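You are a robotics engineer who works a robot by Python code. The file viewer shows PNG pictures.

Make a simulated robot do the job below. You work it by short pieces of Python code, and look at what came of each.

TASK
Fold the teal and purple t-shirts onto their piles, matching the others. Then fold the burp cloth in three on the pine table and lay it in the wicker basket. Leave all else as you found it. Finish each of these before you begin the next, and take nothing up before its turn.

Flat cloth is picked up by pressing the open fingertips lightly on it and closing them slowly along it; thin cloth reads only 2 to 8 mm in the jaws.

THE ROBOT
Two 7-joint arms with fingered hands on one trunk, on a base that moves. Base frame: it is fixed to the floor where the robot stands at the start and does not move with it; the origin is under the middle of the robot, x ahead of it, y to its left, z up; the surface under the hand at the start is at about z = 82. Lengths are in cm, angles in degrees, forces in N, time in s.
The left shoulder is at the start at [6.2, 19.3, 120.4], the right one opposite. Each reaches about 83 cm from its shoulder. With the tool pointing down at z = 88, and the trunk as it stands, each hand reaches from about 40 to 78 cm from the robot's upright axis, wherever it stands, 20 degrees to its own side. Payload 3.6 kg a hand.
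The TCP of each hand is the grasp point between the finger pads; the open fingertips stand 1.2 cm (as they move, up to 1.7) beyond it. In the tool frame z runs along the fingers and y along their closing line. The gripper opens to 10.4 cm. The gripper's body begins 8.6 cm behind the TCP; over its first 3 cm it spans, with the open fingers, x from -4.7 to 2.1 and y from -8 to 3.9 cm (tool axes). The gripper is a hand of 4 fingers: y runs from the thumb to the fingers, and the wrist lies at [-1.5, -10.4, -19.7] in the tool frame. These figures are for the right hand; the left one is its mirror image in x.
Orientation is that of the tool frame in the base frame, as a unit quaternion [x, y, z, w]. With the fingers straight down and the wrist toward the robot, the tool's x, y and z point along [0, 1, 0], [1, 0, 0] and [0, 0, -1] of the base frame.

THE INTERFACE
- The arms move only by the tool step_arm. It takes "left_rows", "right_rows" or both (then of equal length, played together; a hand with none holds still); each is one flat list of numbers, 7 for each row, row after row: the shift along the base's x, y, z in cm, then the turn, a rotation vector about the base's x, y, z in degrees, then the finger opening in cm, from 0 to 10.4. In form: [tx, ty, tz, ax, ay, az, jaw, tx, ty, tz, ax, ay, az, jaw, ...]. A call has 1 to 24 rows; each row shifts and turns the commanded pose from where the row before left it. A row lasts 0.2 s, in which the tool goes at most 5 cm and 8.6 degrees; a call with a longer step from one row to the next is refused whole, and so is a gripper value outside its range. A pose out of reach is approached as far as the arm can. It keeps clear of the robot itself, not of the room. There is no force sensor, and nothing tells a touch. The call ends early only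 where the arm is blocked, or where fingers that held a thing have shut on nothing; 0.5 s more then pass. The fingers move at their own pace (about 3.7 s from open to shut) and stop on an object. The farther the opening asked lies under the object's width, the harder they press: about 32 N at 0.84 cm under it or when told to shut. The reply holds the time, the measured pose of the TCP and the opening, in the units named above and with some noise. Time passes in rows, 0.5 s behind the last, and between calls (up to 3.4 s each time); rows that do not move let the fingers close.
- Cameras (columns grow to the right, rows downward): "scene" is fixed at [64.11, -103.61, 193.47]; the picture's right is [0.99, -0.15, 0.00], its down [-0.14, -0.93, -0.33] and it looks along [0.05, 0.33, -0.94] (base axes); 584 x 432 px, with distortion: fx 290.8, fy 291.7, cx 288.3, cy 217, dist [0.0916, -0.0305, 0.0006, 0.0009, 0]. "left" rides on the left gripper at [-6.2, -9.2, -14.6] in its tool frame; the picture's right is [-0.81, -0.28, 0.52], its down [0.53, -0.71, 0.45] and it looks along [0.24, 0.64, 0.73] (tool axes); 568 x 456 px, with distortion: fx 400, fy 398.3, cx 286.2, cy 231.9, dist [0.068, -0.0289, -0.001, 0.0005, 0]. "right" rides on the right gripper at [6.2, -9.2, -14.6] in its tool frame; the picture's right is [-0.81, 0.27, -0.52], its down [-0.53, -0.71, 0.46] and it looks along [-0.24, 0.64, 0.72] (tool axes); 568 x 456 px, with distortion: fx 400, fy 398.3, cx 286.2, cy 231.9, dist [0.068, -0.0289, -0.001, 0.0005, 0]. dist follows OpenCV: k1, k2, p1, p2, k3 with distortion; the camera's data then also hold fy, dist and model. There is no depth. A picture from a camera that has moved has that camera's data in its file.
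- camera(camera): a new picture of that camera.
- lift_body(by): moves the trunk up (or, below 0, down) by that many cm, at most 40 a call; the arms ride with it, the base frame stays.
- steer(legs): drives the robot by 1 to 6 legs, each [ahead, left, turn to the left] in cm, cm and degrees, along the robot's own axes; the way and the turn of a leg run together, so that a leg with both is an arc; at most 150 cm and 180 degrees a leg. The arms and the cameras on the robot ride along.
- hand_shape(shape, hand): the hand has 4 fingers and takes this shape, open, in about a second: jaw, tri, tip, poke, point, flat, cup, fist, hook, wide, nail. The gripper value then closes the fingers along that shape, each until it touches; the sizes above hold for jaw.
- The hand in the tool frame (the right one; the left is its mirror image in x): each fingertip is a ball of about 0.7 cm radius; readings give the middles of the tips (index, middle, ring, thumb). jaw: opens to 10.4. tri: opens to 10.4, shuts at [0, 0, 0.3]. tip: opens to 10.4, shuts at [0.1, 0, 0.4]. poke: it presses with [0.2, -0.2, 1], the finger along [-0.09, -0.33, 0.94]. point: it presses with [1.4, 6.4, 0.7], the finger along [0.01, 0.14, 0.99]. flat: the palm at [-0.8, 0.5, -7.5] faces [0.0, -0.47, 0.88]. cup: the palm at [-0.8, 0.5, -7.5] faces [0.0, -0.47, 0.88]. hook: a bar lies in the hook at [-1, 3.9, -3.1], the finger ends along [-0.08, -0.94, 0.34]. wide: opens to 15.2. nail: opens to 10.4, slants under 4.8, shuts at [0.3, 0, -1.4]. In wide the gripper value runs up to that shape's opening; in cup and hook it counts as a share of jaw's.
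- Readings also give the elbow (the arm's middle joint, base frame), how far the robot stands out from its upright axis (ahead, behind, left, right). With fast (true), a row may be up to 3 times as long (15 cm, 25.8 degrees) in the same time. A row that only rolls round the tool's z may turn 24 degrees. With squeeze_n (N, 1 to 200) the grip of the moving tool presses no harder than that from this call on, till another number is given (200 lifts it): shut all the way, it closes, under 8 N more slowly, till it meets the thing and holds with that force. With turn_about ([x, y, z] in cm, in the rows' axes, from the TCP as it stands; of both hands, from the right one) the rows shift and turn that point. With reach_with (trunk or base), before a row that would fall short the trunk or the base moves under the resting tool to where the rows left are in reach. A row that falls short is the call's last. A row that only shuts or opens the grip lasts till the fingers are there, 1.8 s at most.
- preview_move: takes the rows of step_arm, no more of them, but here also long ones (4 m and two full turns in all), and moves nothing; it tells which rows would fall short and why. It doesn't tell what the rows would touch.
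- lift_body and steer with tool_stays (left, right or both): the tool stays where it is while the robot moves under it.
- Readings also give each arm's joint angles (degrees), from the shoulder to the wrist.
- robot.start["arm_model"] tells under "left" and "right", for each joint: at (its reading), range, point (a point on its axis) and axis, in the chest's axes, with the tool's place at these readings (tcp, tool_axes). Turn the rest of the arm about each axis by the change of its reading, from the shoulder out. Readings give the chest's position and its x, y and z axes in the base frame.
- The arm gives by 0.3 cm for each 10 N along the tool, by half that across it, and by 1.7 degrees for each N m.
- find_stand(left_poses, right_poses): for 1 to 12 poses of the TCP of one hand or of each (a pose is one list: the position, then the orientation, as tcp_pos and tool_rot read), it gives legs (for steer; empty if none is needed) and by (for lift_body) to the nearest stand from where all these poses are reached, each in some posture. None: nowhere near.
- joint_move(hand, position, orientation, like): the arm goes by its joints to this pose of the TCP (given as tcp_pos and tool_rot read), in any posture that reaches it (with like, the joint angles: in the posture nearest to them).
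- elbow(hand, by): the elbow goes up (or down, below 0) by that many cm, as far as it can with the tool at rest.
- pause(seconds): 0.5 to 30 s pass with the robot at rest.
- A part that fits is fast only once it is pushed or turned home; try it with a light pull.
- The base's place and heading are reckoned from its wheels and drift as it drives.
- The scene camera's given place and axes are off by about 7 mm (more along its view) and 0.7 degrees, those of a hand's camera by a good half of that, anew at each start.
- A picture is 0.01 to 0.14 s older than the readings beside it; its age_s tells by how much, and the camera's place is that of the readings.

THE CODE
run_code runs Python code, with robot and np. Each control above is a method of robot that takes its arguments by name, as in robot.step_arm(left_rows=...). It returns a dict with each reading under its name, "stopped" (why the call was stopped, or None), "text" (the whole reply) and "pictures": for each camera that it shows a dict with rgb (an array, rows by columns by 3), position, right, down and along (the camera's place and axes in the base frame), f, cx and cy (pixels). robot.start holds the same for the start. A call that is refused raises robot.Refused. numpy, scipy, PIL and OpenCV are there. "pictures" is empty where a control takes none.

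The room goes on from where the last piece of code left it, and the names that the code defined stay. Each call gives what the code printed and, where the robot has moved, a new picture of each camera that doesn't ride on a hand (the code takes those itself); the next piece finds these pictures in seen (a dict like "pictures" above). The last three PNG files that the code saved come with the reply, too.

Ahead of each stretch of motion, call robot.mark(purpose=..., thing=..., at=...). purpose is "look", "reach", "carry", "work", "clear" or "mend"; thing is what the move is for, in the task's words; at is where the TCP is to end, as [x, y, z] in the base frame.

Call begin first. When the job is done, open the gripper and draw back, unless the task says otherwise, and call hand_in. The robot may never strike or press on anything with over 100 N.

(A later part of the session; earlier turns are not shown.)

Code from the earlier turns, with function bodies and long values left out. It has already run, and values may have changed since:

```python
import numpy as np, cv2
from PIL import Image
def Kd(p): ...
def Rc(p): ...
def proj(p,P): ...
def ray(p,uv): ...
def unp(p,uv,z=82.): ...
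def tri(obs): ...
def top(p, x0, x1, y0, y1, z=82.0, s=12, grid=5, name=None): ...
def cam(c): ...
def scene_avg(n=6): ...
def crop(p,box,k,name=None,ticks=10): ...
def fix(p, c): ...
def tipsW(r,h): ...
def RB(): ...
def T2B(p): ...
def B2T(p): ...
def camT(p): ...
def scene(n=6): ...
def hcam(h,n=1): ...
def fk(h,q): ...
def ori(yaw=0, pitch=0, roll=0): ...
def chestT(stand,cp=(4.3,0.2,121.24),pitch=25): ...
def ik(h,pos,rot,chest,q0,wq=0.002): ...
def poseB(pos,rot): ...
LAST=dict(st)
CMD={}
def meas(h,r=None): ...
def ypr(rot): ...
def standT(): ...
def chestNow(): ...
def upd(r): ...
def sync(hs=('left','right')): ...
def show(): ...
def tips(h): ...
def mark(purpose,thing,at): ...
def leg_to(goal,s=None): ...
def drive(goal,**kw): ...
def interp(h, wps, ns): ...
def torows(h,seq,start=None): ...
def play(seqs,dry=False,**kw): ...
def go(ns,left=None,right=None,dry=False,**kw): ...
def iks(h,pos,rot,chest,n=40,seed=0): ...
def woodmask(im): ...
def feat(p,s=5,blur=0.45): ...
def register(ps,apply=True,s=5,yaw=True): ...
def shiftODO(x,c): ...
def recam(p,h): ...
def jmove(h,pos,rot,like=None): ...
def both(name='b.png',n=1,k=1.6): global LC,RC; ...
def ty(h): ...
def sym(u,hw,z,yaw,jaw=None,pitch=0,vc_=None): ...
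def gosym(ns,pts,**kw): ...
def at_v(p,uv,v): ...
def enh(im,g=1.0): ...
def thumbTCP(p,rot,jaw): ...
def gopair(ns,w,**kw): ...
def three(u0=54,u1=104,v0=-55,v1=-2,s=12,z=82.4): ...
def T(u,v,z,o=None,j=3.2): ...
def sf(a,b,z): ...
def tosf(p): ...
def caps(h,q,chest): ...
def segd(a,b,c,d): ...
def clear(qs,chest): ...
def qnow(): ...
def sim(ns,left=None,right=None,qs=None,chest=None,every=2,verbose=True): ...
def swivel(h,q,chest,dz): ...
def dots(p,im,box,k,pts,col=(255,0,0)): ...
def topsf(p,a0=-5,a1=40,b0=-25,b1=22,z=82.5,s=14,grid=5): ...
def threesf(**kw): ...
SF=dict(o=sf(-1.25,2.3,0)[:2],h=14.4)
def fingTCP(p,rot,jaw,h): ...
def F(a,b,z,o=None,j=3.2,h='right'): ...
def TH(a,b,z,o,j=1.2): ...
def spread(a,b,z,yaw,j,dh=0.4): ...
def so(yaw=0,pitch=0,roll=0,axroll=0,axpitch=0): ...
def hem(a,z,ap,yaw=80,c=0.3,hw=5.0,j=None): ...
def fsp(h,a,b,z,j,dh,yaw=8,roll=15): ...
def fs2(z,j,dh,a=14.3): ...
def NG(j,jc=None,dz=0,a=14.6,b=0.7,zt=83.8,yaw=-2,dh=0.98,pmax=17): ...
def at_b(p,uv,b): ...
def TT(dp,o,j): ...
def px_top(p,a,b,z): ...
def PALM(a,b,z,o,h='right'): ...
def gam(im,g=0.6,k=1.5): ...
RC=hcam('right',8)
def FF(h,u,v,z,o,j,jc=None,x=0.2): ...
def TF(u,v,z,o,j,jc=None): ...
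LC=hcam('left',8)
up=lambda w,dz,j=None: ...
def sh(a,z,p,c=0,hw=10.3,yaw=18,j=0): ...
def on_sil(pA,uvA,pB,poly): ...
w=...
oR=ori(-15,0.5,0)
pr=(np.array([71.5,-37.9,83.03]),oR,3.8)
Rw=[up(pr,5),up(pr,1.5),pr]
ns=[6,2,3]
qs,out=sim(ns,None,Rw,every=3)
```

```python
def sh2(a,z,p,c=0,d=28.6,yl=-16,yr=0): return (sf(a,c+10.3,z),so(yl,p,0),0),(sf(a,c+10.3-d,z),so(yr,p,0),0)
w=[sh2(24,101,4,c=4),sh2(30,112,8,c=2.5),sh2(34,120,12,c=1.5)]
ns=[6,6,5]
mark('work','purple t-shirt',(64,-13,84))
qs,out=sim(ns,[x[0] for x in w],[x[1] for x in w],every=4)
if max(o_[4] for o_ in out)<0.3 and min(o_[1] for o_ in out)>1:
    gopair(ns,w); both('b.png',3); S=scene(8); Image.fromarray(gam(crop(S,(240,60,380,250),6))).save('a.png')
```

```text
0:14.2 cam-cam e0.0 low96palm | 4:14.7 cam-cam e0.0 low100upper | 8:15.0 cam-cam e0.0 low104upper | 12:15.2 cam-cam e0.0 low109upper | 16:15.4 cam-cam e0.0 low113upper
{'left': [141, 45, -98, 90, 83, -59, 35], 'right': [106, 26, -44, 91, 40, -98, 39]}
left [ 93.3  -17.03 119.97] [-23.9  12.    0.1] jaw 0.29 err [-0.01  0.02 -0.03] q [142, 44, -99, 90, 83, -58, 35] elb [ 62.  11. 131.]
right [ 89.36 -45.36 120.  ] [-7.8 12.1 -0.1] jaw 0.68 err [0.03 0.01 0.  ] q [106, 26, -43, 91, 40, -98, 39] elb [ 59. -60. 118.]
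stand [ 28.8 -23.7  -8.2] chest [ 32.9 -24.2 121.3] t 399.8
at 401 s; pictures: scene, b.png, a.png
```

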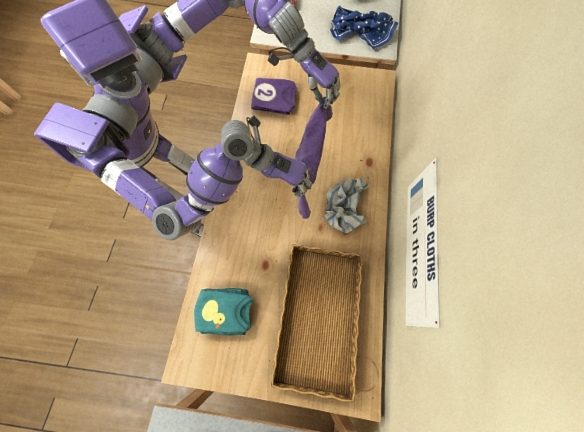

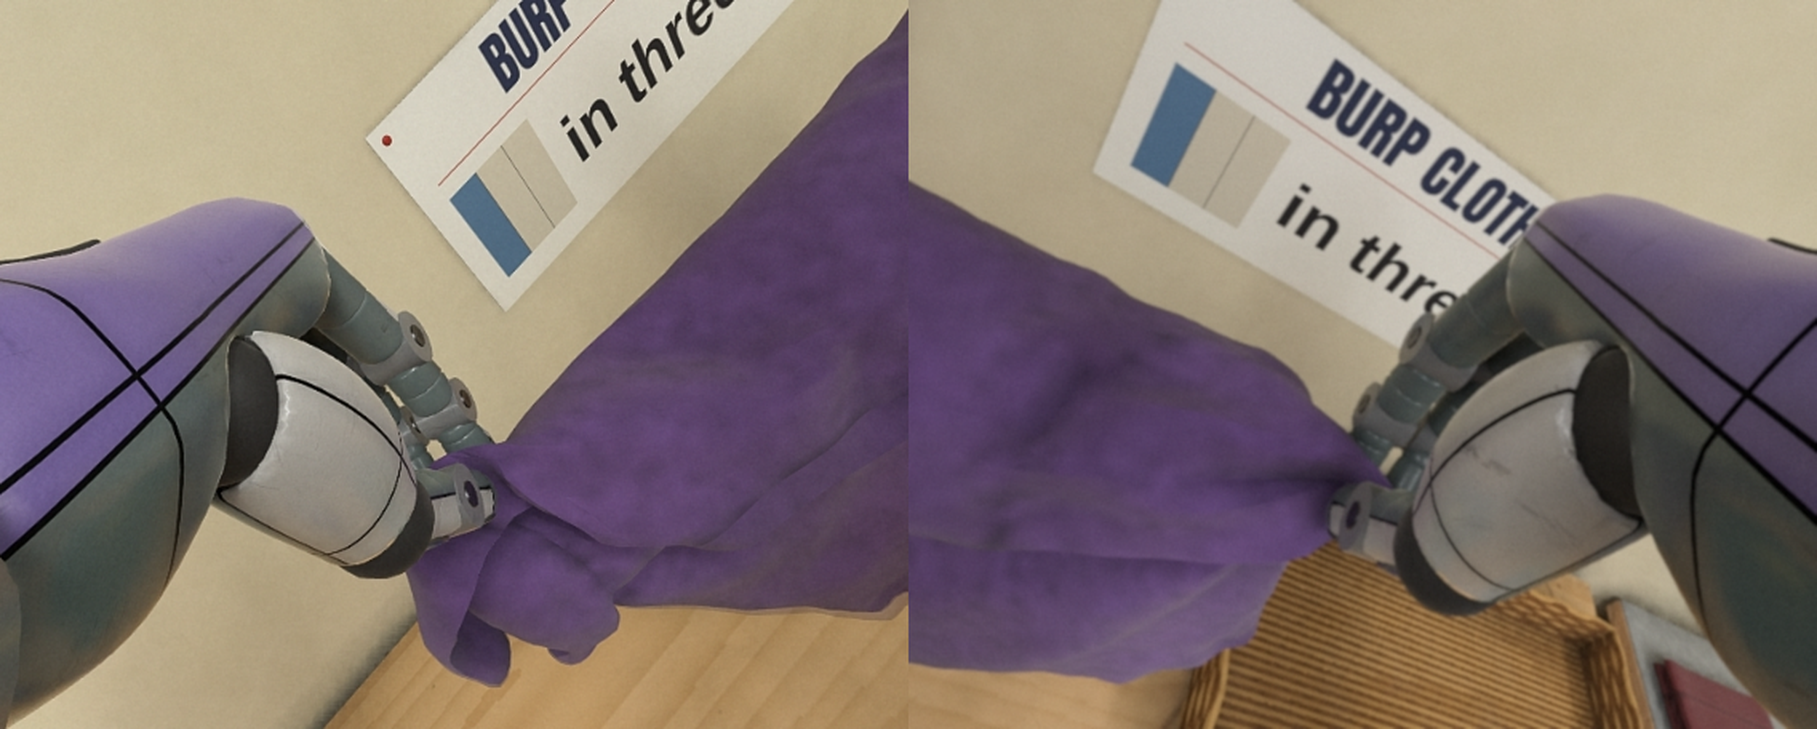

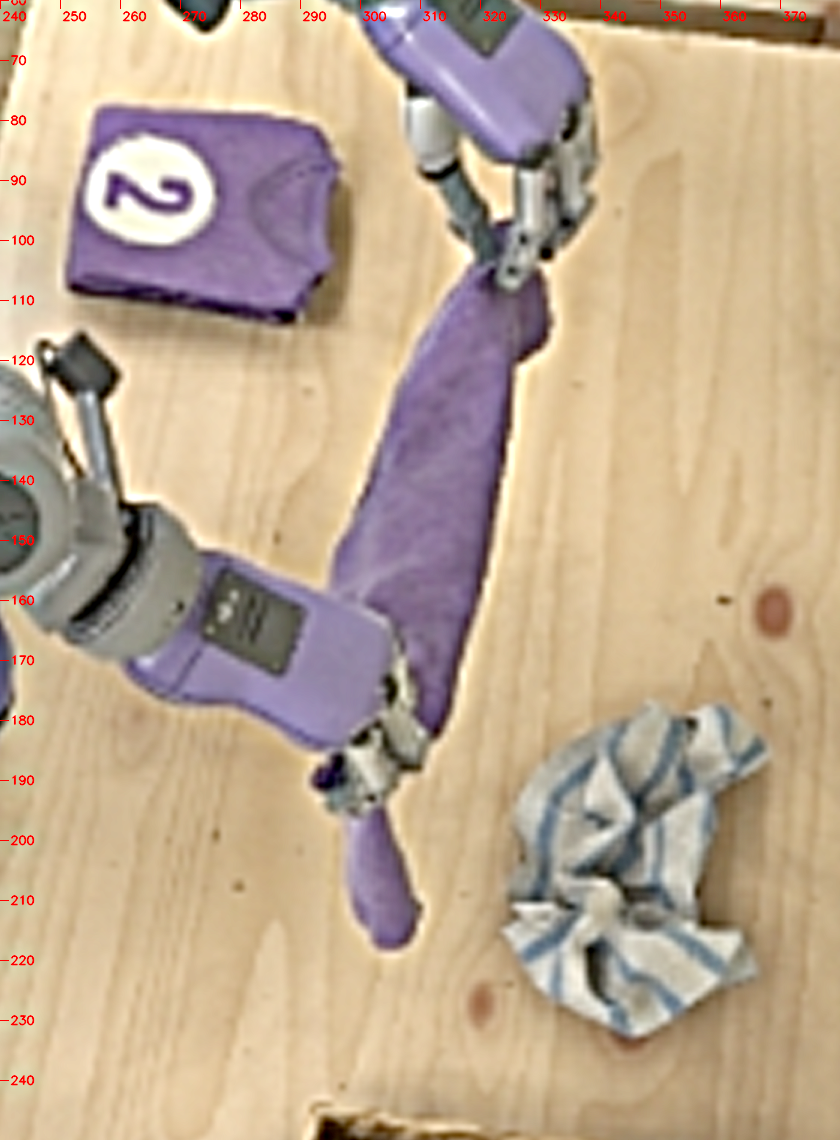

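```python
def front(p,a,b0=-25,b1=25,z0=82,z1=126,s=14):
    zs=z1-np.arange(int((z1-z0)*s))/s; bs=b1-np.arange(int((b1-b0)*s))/s
    Zz,Bb=np.meshgrid(zs,bs,indexing='ij'); h=np.radians(SF['h'])
    X=np.c_[SF['o'][0]+a*np.cos(h)-Bb.ravel()*np.sin(h),SF['o'][1]+a*np.sin(h)+Bb.ravel()*np.cos(h),Zz.ravel()]
    uv=proj(p,X).astype('f4').reshape(Zz.shape+(2,)); im=cv2.remap(p['rgb'],uv[...,0],uv[...,1],cv2.INTER_CUBIC)
    for z in range(int(np.ceil(z0/5)*5),z1,5): r=int((z1-z)*s); cv2.line(im,(0,r),(12,r),(255,0,0),1); cv2.putText(im,str(z),(14,r+4),0,.45,(255,0,0),1)
    for b in range(int(np.ceil(b0/5)*5),b1,5): c=int((b1-b)*s); cv2.line(im,(c,0),(c,12),(0,0,255),1); cv2.putText(im,str(b),(c+2,24),0,.45,(0,0,255),1)
    return im
both('b.png',8)
Image.fromarray(np.hstack([gam(front(p,33),0.6) for p in (LC,RC)])).save('a.png')
```

```text
at 401 s; pictures: b.png, a.png
```

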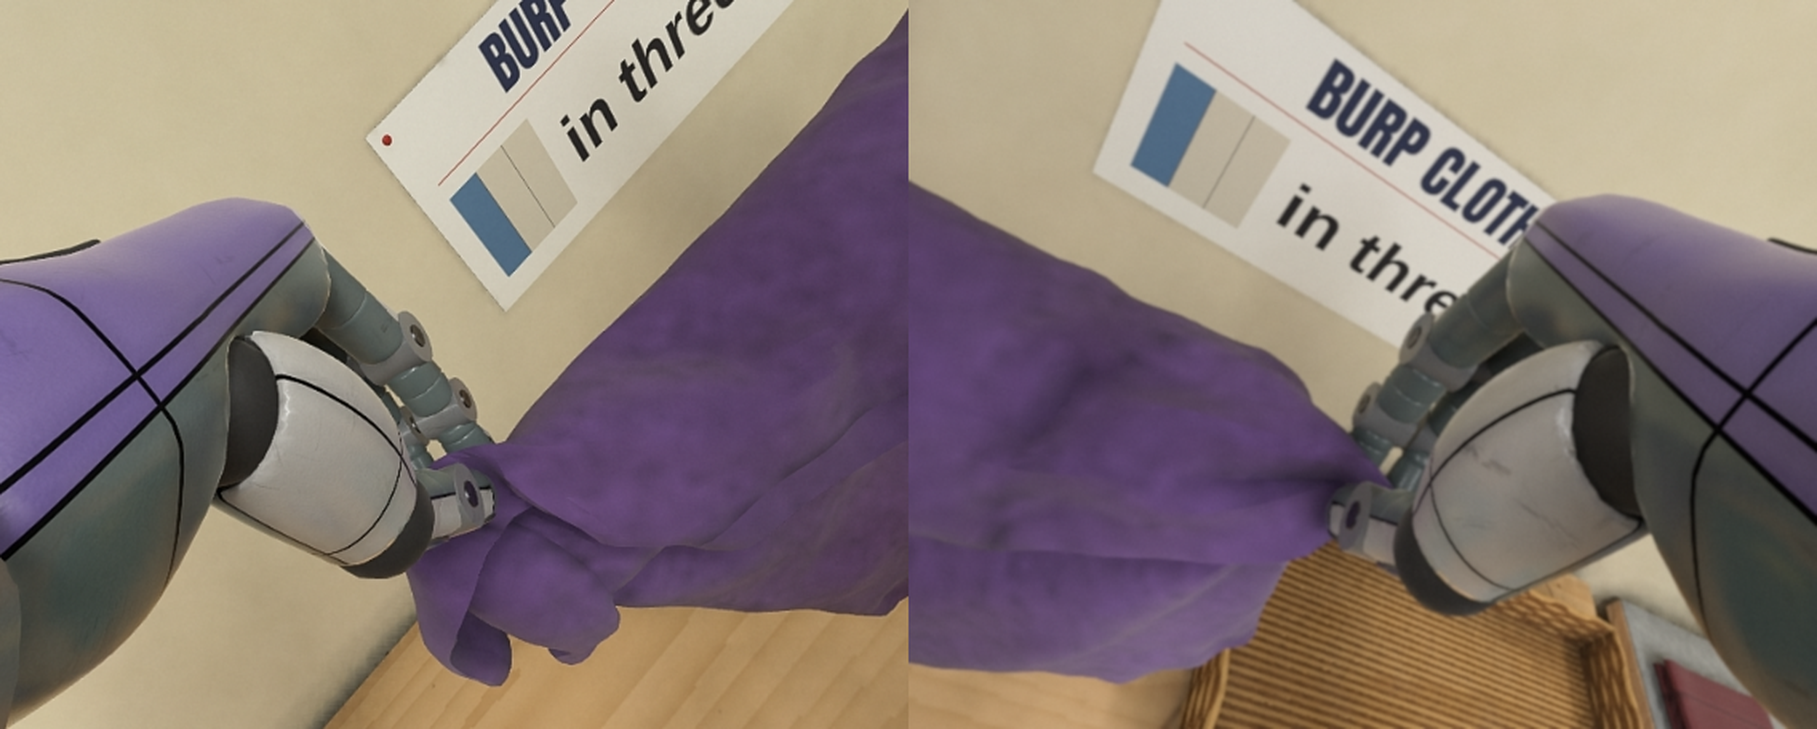

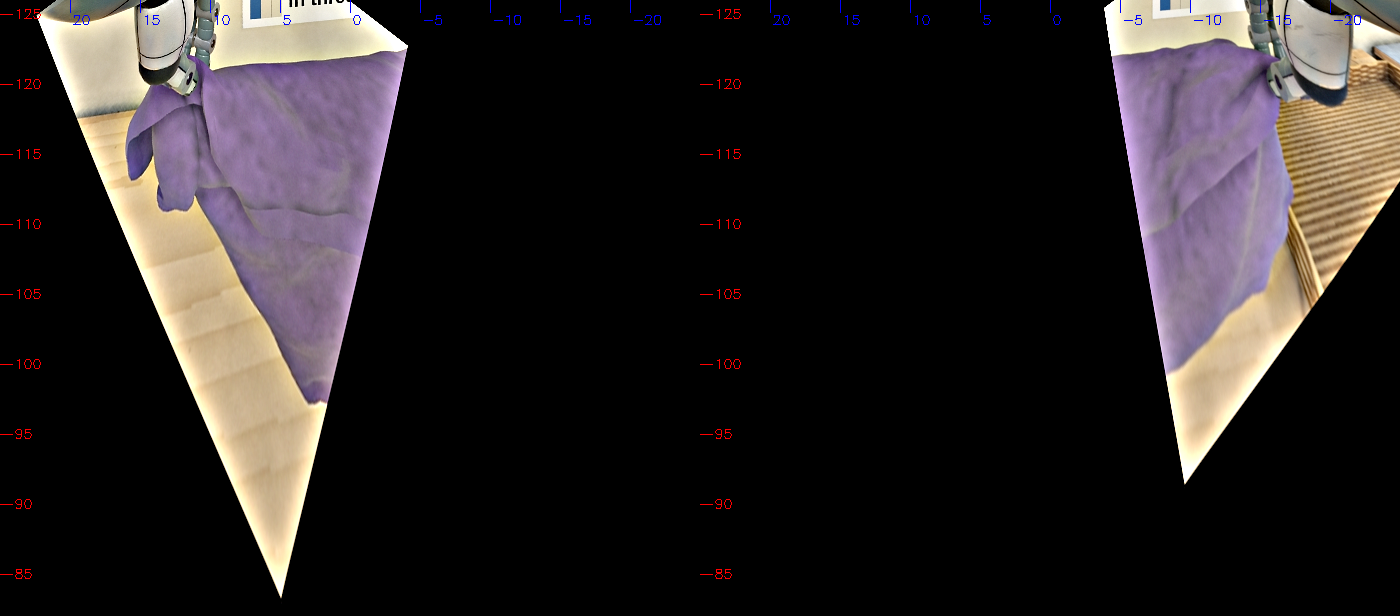

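```python
mark('work','purple t-shirt',sf(30,11,122))
gopair([3],[sh2(30,122,12,c=1.0,d=27.3)])
w=[sh2(30+da,122+dz,12,c=1.0,d=27.3) for da,dz in[(6,1),(-5,-1),(6,1),(-5,-1),(6,1),(-5,-1),(1,0),(1,0),(1,0),(1,0)]]
gopair([1]*len(w),w,fast=True)
both('b.png',3); S=scene(4)
Image.fromarray(np.hstack([gam(front(p,30),0.6) for p in (LC,RC)])).save('a.png')
```

```text
left [ 89.21 -17.   122.  ] [-23.9  12.    0.1] jaw 0.29 err [-0.08 -0.01 -0.  ] q [147, 48, -99, 98, 84, -62, 40] elb [ 60.  13. 132.]
right [ 85.45 -44.06 121.97] [-7.9 12.1 -0.1] jaw 0.68 err [-0.03 -0.04 -0.03] q [107, 27, -42, 99, 42, -106, 43] elb [ 59. -60. 119.]
stand [ 28.8 -23.7  -8.2] chest [ 32.9 -24.3 121.2] t 402.0
left [ 90.23 -17.1  122.  ] [-23.9  12.    0.1] jaw 0.29 err [-0.04  0.02 -0.  ] q [147, 46, -101, 96, 85, -60, 38] elb [ 60.  12. 133.]
right [ 86.4  -44.14 121.99] [-7.9 12.2 -0.1] jaw 0.68 err [-0.07  0.01 -0.01] q [116, 33, -56, 97, 52, -97, 49] elb [ 57. -62. 122.]
stand [ 28.8 -23.7  -8.2] chest [ 32.9 -24.2 121.2] t 405.1
at 409 s; pictures: scene, b.png, a.png
```

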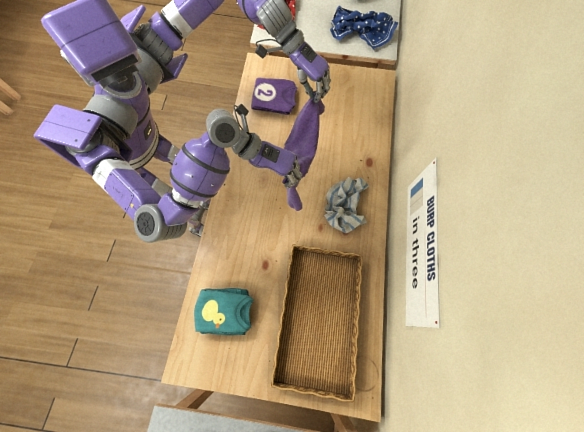

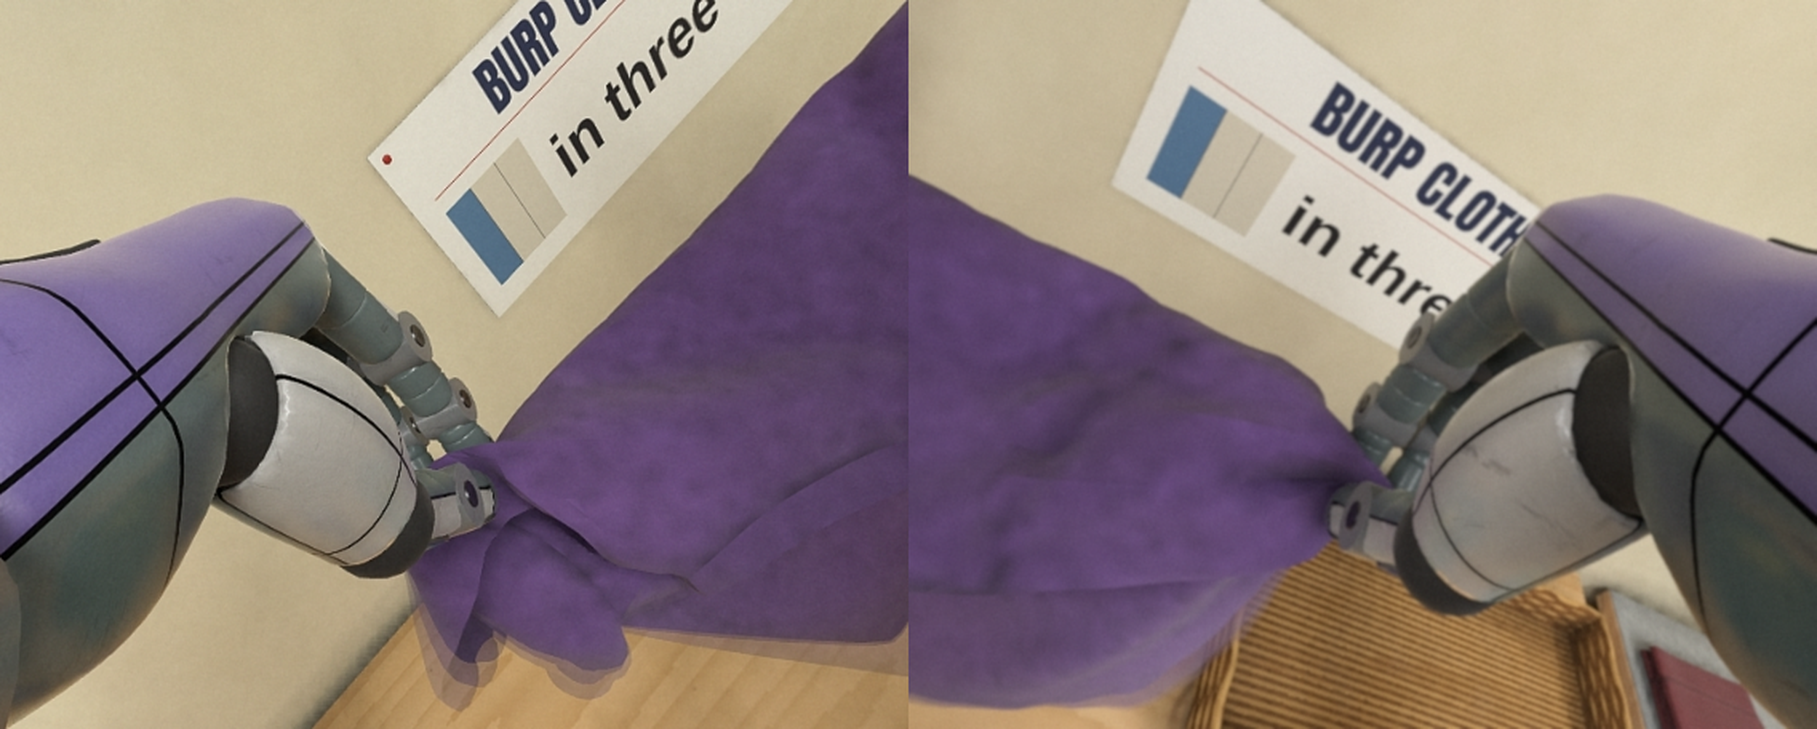

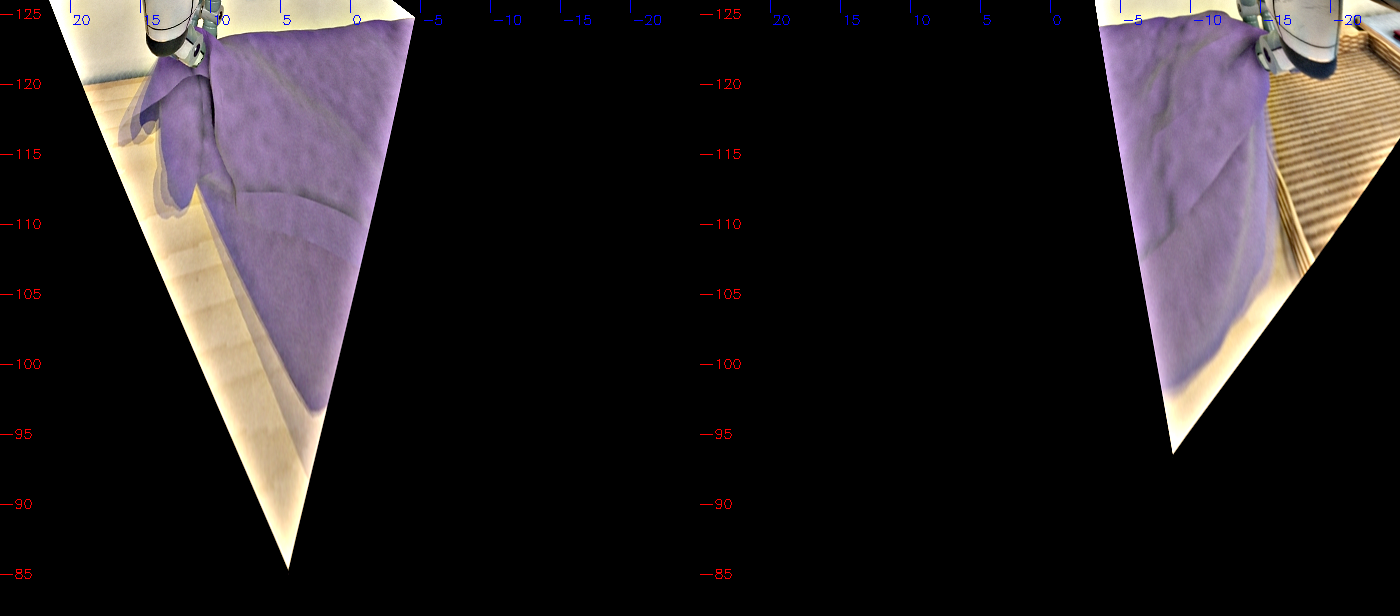

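```python
mark('work','purple t-shirt',sf(7,11,84))
w=[sh2(33,112,10,c=1.0,d=28.3),sh2(26,102,5,c=1.0,d=28.3),sh2(16,93,0,c=1.0,d=28.3)]
ns=[5,5,6]
qs,out=sim(ns,[x[0] for x in w],[x[1] for x in w],every=3)
if max(o_[4] for o_ in out)<0.3 and min(o_[1] for o_ in out)>1:
    gopair(ns,w); both('b.png',2); S=scene(6)
    Image.fromarray(np.hstack([gam(topsf(p,a0=-3,a1=45,b0=-25,b1=25,z=83,s=13),0.6) for p in (S,LC,RC)])).save('a.png')
```

```text
0:14.4 cam-cam e0.0 low115upper | 3:14.9 cam-cam e0.0 low113upper | 6:14.8 cam-cam e0.0 low110upper | 9:14.6 cam-cam e0.0 low107upper | 12:14.5 cam-cam e0.0 low103palm | 15:14.3 cam-cam e0.0 low98palm
{'left': [122, 59, -114, 131, 43, -57, 72], 'right': [81, 51, -68, 132, 35, -89, 73]}
left [ 75.38 -15.04  92.99] [-24.    0.2  -0.1] jaw 0.27 err [-0.04 -0.01 -0.01] q [122, 59, -115, 131, 43, -57, 73] elb [ 59.  17. 121.]
right [ 71.41 -43.1   93.  ] [-8.1  0.1 -0.3] jaw 0.55 err [-0.07 -0.04 -0.  ] q [80, 50, -68, 132, 34, -90, 72] elb [ 47. -68. 109.]
stand [ 28.8 -23.7  -8.2] chest [ 32.9 -24.3 121.3] t 412.5
at 413 s; pictures: scene, b.png, a.png
```

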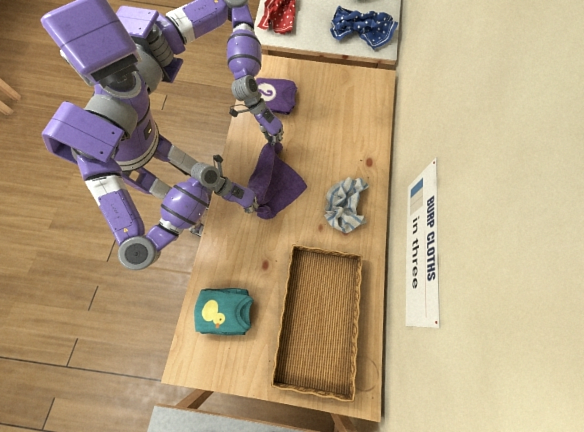

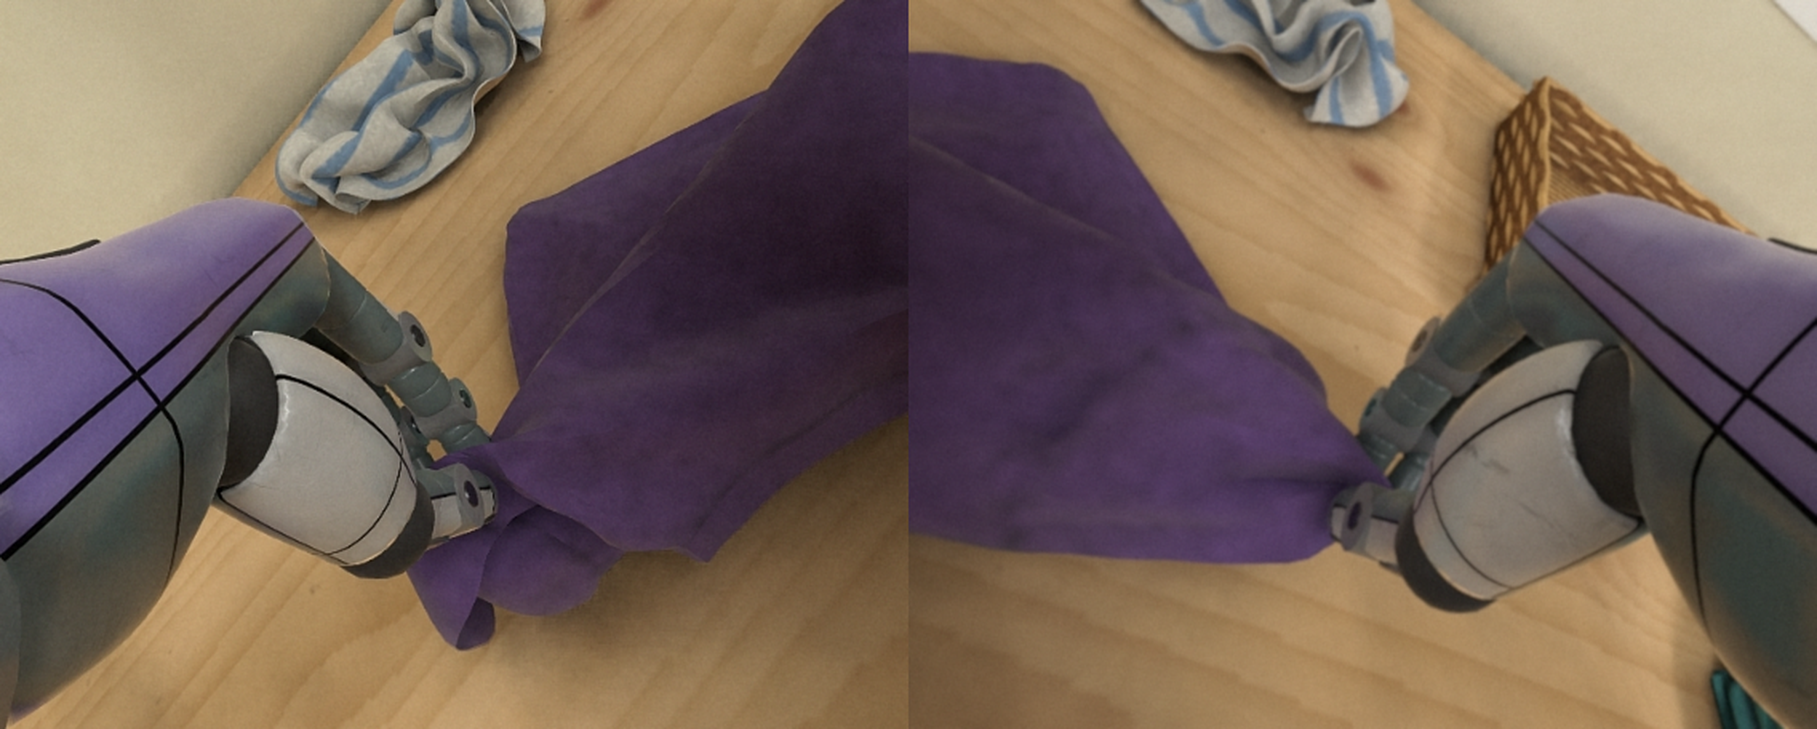

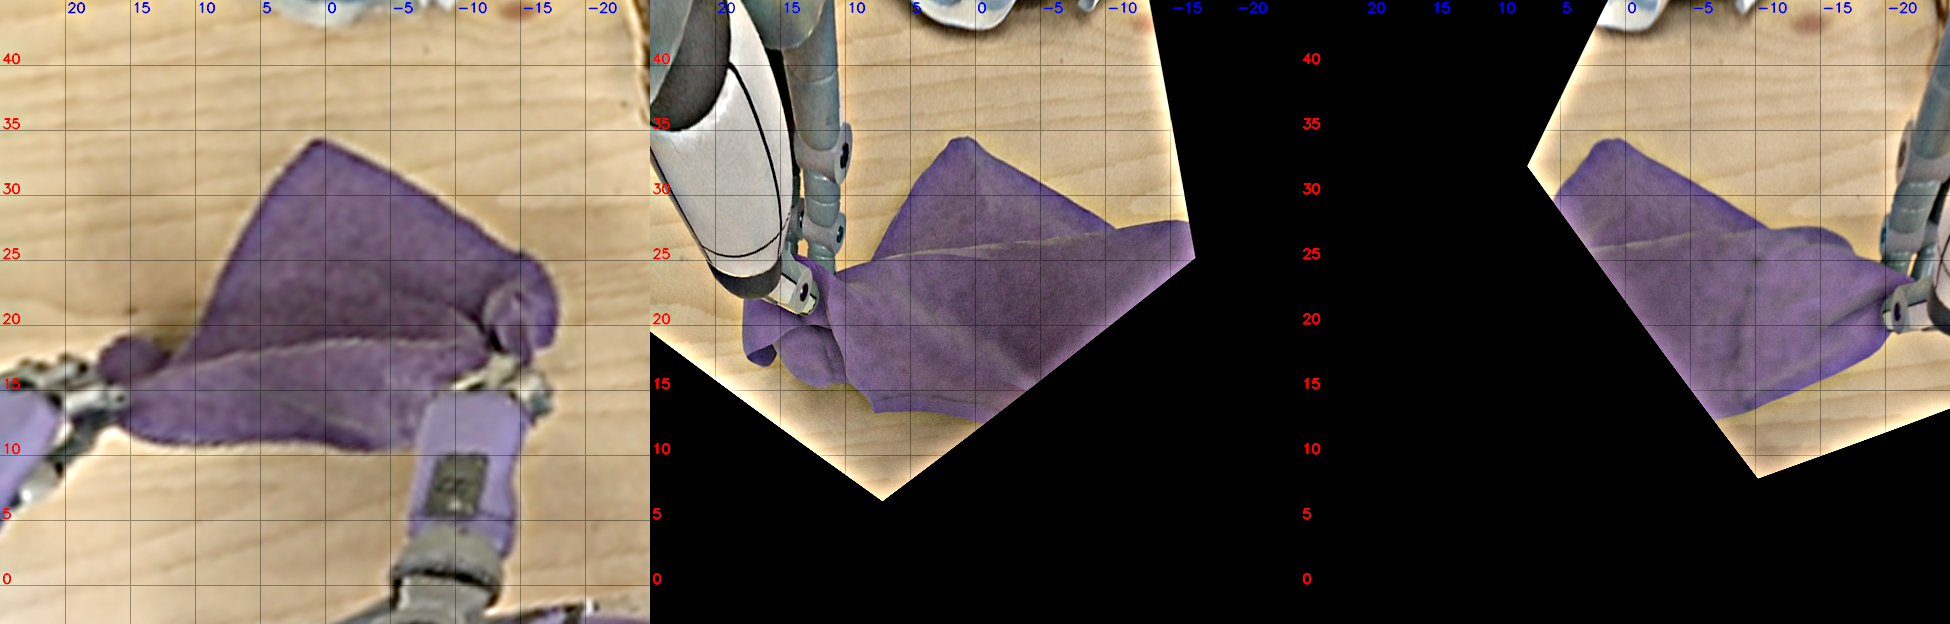

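```python
S=scene(24); Image.fromarray(gam(crop(S,(240,135,315,225),13),0.55,1.3)).save('a.png')
```

```text
at 413 s; pictures: a.png
```

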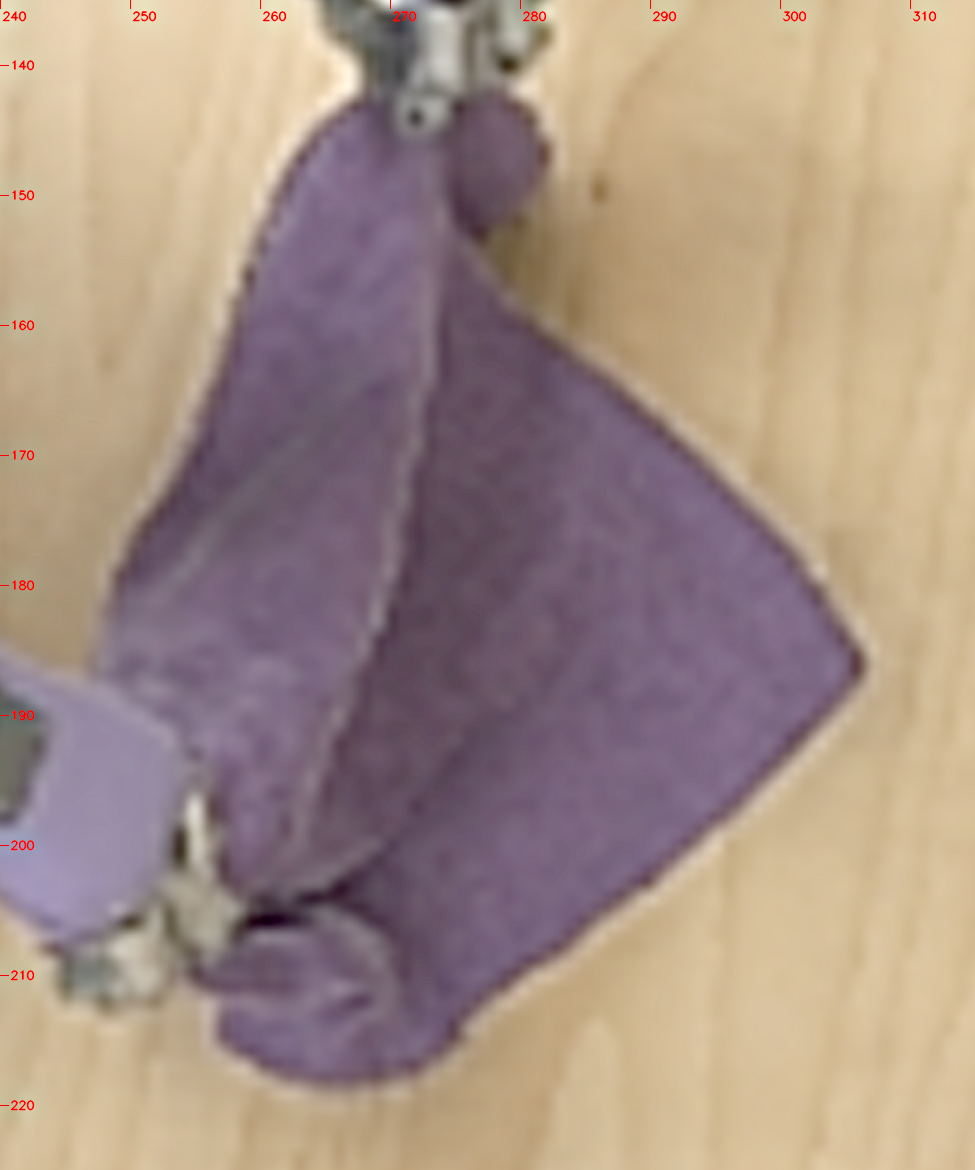

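```python
st=standT(); h=np.radians(-8)
drive((st[0]-10.5*np.cos(h),st[1]-10.5*np.sin(h),-8.2))
both('c.png',2); x=register([LC,RC],apply=True); sync()
aL=tosf(CMD['left'][0]); aR=tosf(CMD['right'][0]); print(aL,aR)
def sh3(da,z,p): return (sf(aL[0]+da,aL[1],z),so(-16,p,0),0),(sf(aR[0]+da,aR[1],z),so(0,p,0),0)
w=[sh3(-0.5,89.5,-5),sh3(1.5,86.5,-8),sh3(3,84.3,-6)]
ns=[3,3,3]
qs,out=sim(ns,[x[0] for x in w],[x[1] for x in w],every=3)
if max(o_[4] for o_ in out)<0.3 and min(o_[1] for o_ in out)>1:
    gopair(ns,w); both('b.png',2); S=scene(6)
    Image.fromarray(np.hstack([gam(topsf(p,a0=-5,a1=35,b0=-25,b1=25,z=83,s=13),0.6) for p in (S,LC,RC)])).save('a.png')
```

```text
left [ 64.89 -13.64  93.06] [-24.1   0.1  -0. ] jaw 0.27 err [0. 0. 0.] q [122, 59, -115, 131, 43, -57, 73] elb [ 49.  19. 121.]
right [ 60.93 -41.68  93.07] [-8.1  0.1 -0.3] jaw 0.55 err [0. 0. 0.] q [80, 50, -68, 132, 34, -90, 72] elb [ 37. -67. 109.]
stand [ 18.3 -21.9  -8.3] chest [ 22.4 -22.8 121.3] t 415.0
reg [-0.55  0.11 -0.05] ncc 0.69 n 14601 c [ 87. -34.]
[ 4.8 11.3] [  4.8 -17. ]
2:13.9 cam-cam e0.0 low95palm | 5:13.7 cam-cam e0.0 low92palm | 8:13.8 cam-cam e0.0 low90palm
{'left': [113, 50, -118, 114, 43, -49, 70], 'right': [75, 45, -72, 115, 33, -78, 67]}
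left [ 67.33 -13.93  84.32] [-24.2  -6.1  -0.2] jaw 0.27 err [ 0.03 -0.04  0.02] q [112, 50, -117, 114, 44, -49, 70] elb [ 51.  15. 118.]
right [ 63.39 -41.94  84.31] [-8.  -6.1 -0. ] jaw 0.53 err [ 0.04 -0.02  0.01] q [74, 45, -70, 115, 33, -78, 66] elb [ 37. -65. 106.]
stand [ 17.7 -21.7  -8.3] chest [ 21.9 -22.6 121.3] t 417.9
at 418 s; pictures: scene, c.png, b.png, a.png
```

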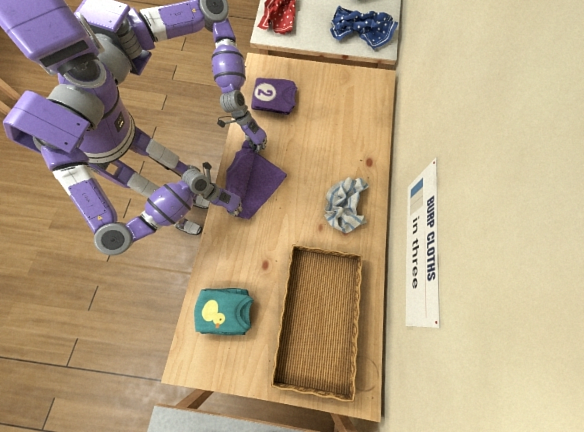

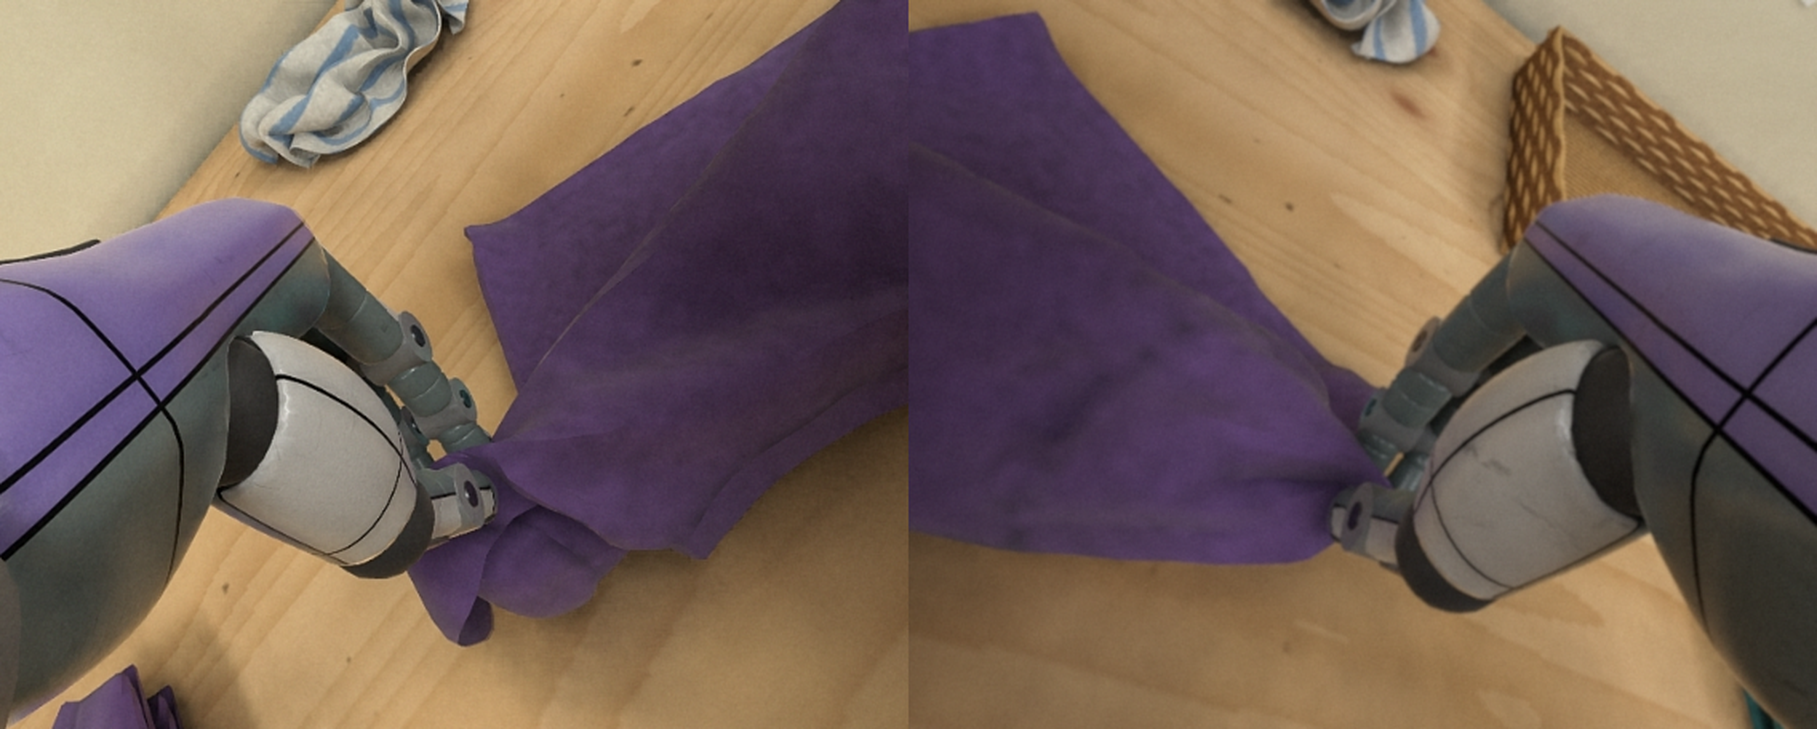

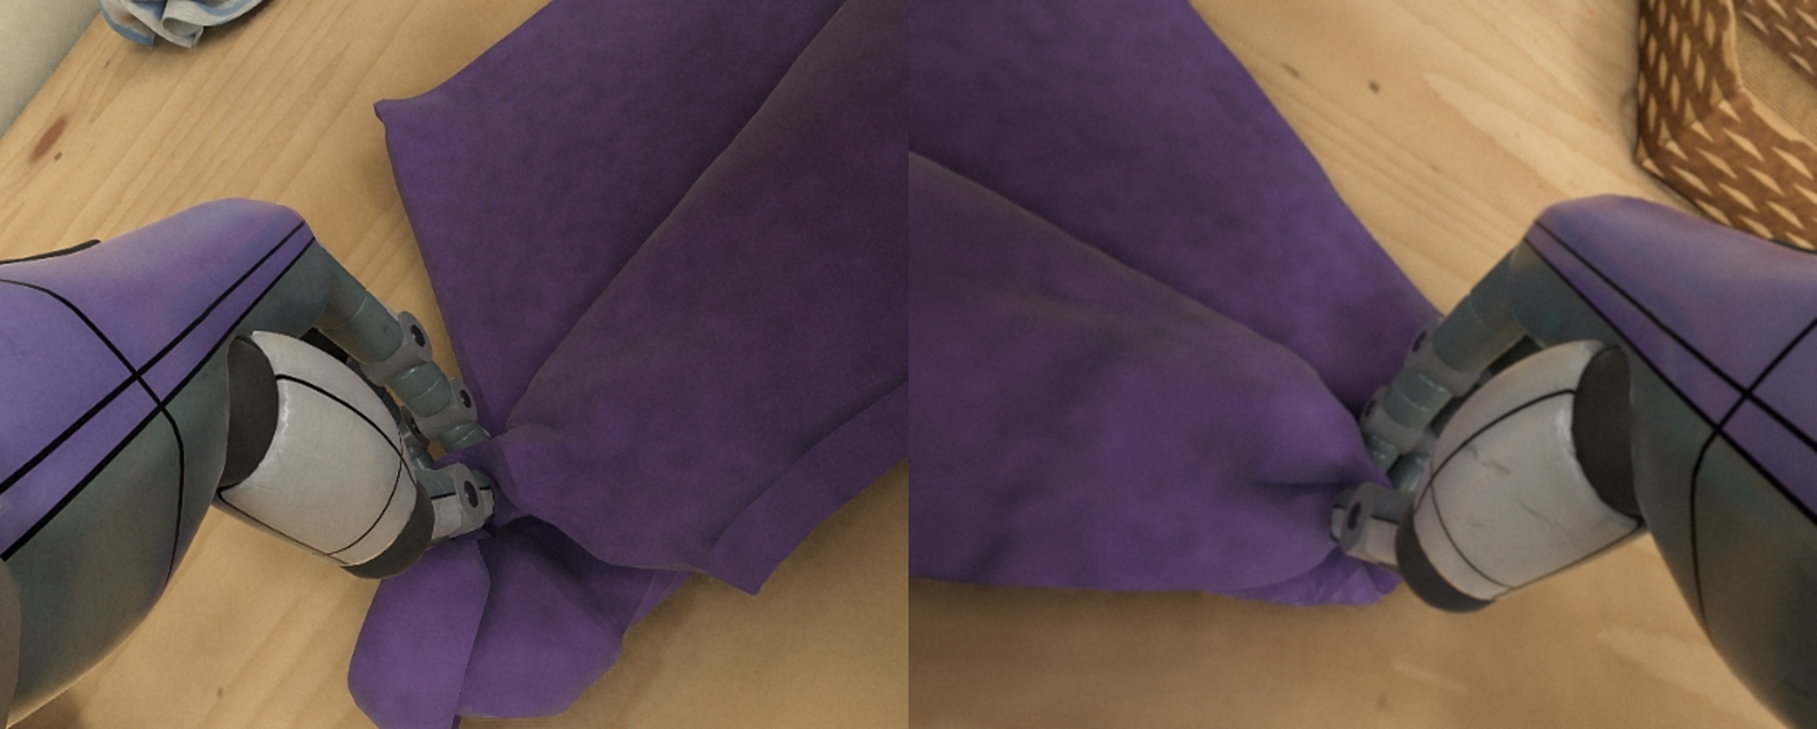

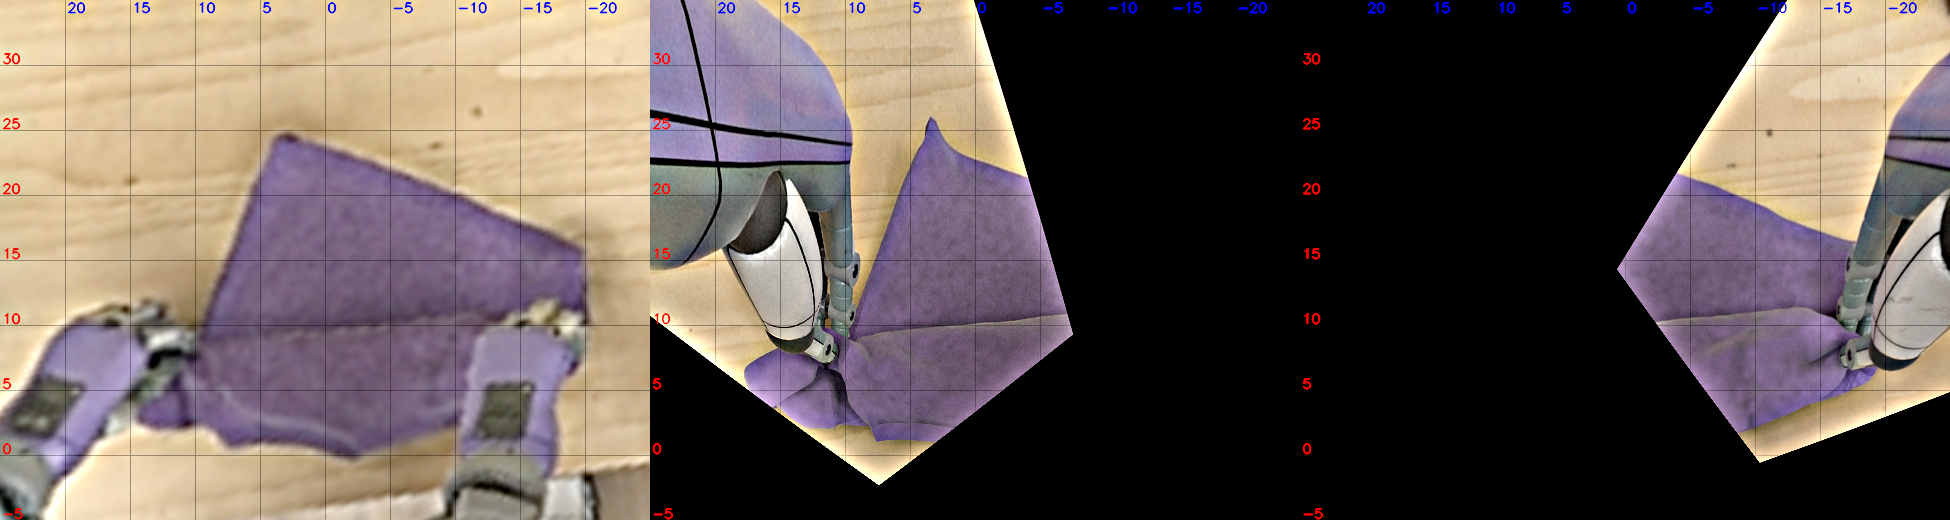

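```python
mark('clear','purple t-shirt',sf(14,12,95))
pl,ol,_=CMD['left']; pr,or_,_=CMD['right']
go([4,3],left=[(None,None,3.4),(pl+[0,0,4.5],ol,3.6)],right=[(None,None,3.4),(pr+[0,0,4.5],or_,3.6)])
mark('reach','purple t-shirt',sf(23,3,84))
Lw=[(sf(10,16,96),so(-20,-6,0),3.6)]; Rw=[(sf(8,-27,96),so(14,-6,0),3.6)]
qs,out=sim([6],Lw,Rw,every=3)
go([6],Lw,Rw); both('b.png',4); S=scene(10)
Image.fromarray(np.hstack([gam(topsf(p,a0=-5,a1=30,b0=-27,b1=22,z=83,s=13),0.6) for p in (S,LC,RC)])).save('a.png')
```

```text
left [ 67.33 -13.94  88.79] [-24.2  -6.1  -0.2] jaw 3.31 err [ 0.04 -0.05 -0.01] q [119, 52, -117, 118, 50, -52, 67] elb [ 51.  16. 121.]
right [ 63.36 -41.94  88.79] [-8.  -6.1 -0. ] jaw 3.45 err [ 0.01 -0.02 -0.01] q [79, 46, -69, 119, 38, -84, 66] elb [ 37. -65. 108.]
stand [ 17.7 -21.7  -8.3] chest [ 21.9 -22.6 121.3] t 426.5
2:22.6 cam-cam e0.0 low98palm | 5:27.5 upper-upper e0.0 low102palm
{'left': [129, 60, -115, 115, 70, -51, 44], 'right': [84, 66, -60, 119, 61, -72, 37]}
left [70.11 -9.49 95.96] [-27.8  -6.   -0.4] jaw 3.31 err [-0.01  0.06 -0.04] q [130, 60, -116, 115, 70, -51, 44] elb [ 48.  19. 124.]
right [ 62.24 -51.79  96.04] [ 6.1 -5.9  0. ] jaw 3.45 err [0.07 0.06 0.04] q [84, 65, -60, 119, 61, -72, 37] elb [ 31. -71. 114.]
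stand [ 17.7 -21.7  -8.3] chest [ 21.9 -22.6 121.2] t 428.3
at 428 s; pictures: scene, b.png, a.png
```

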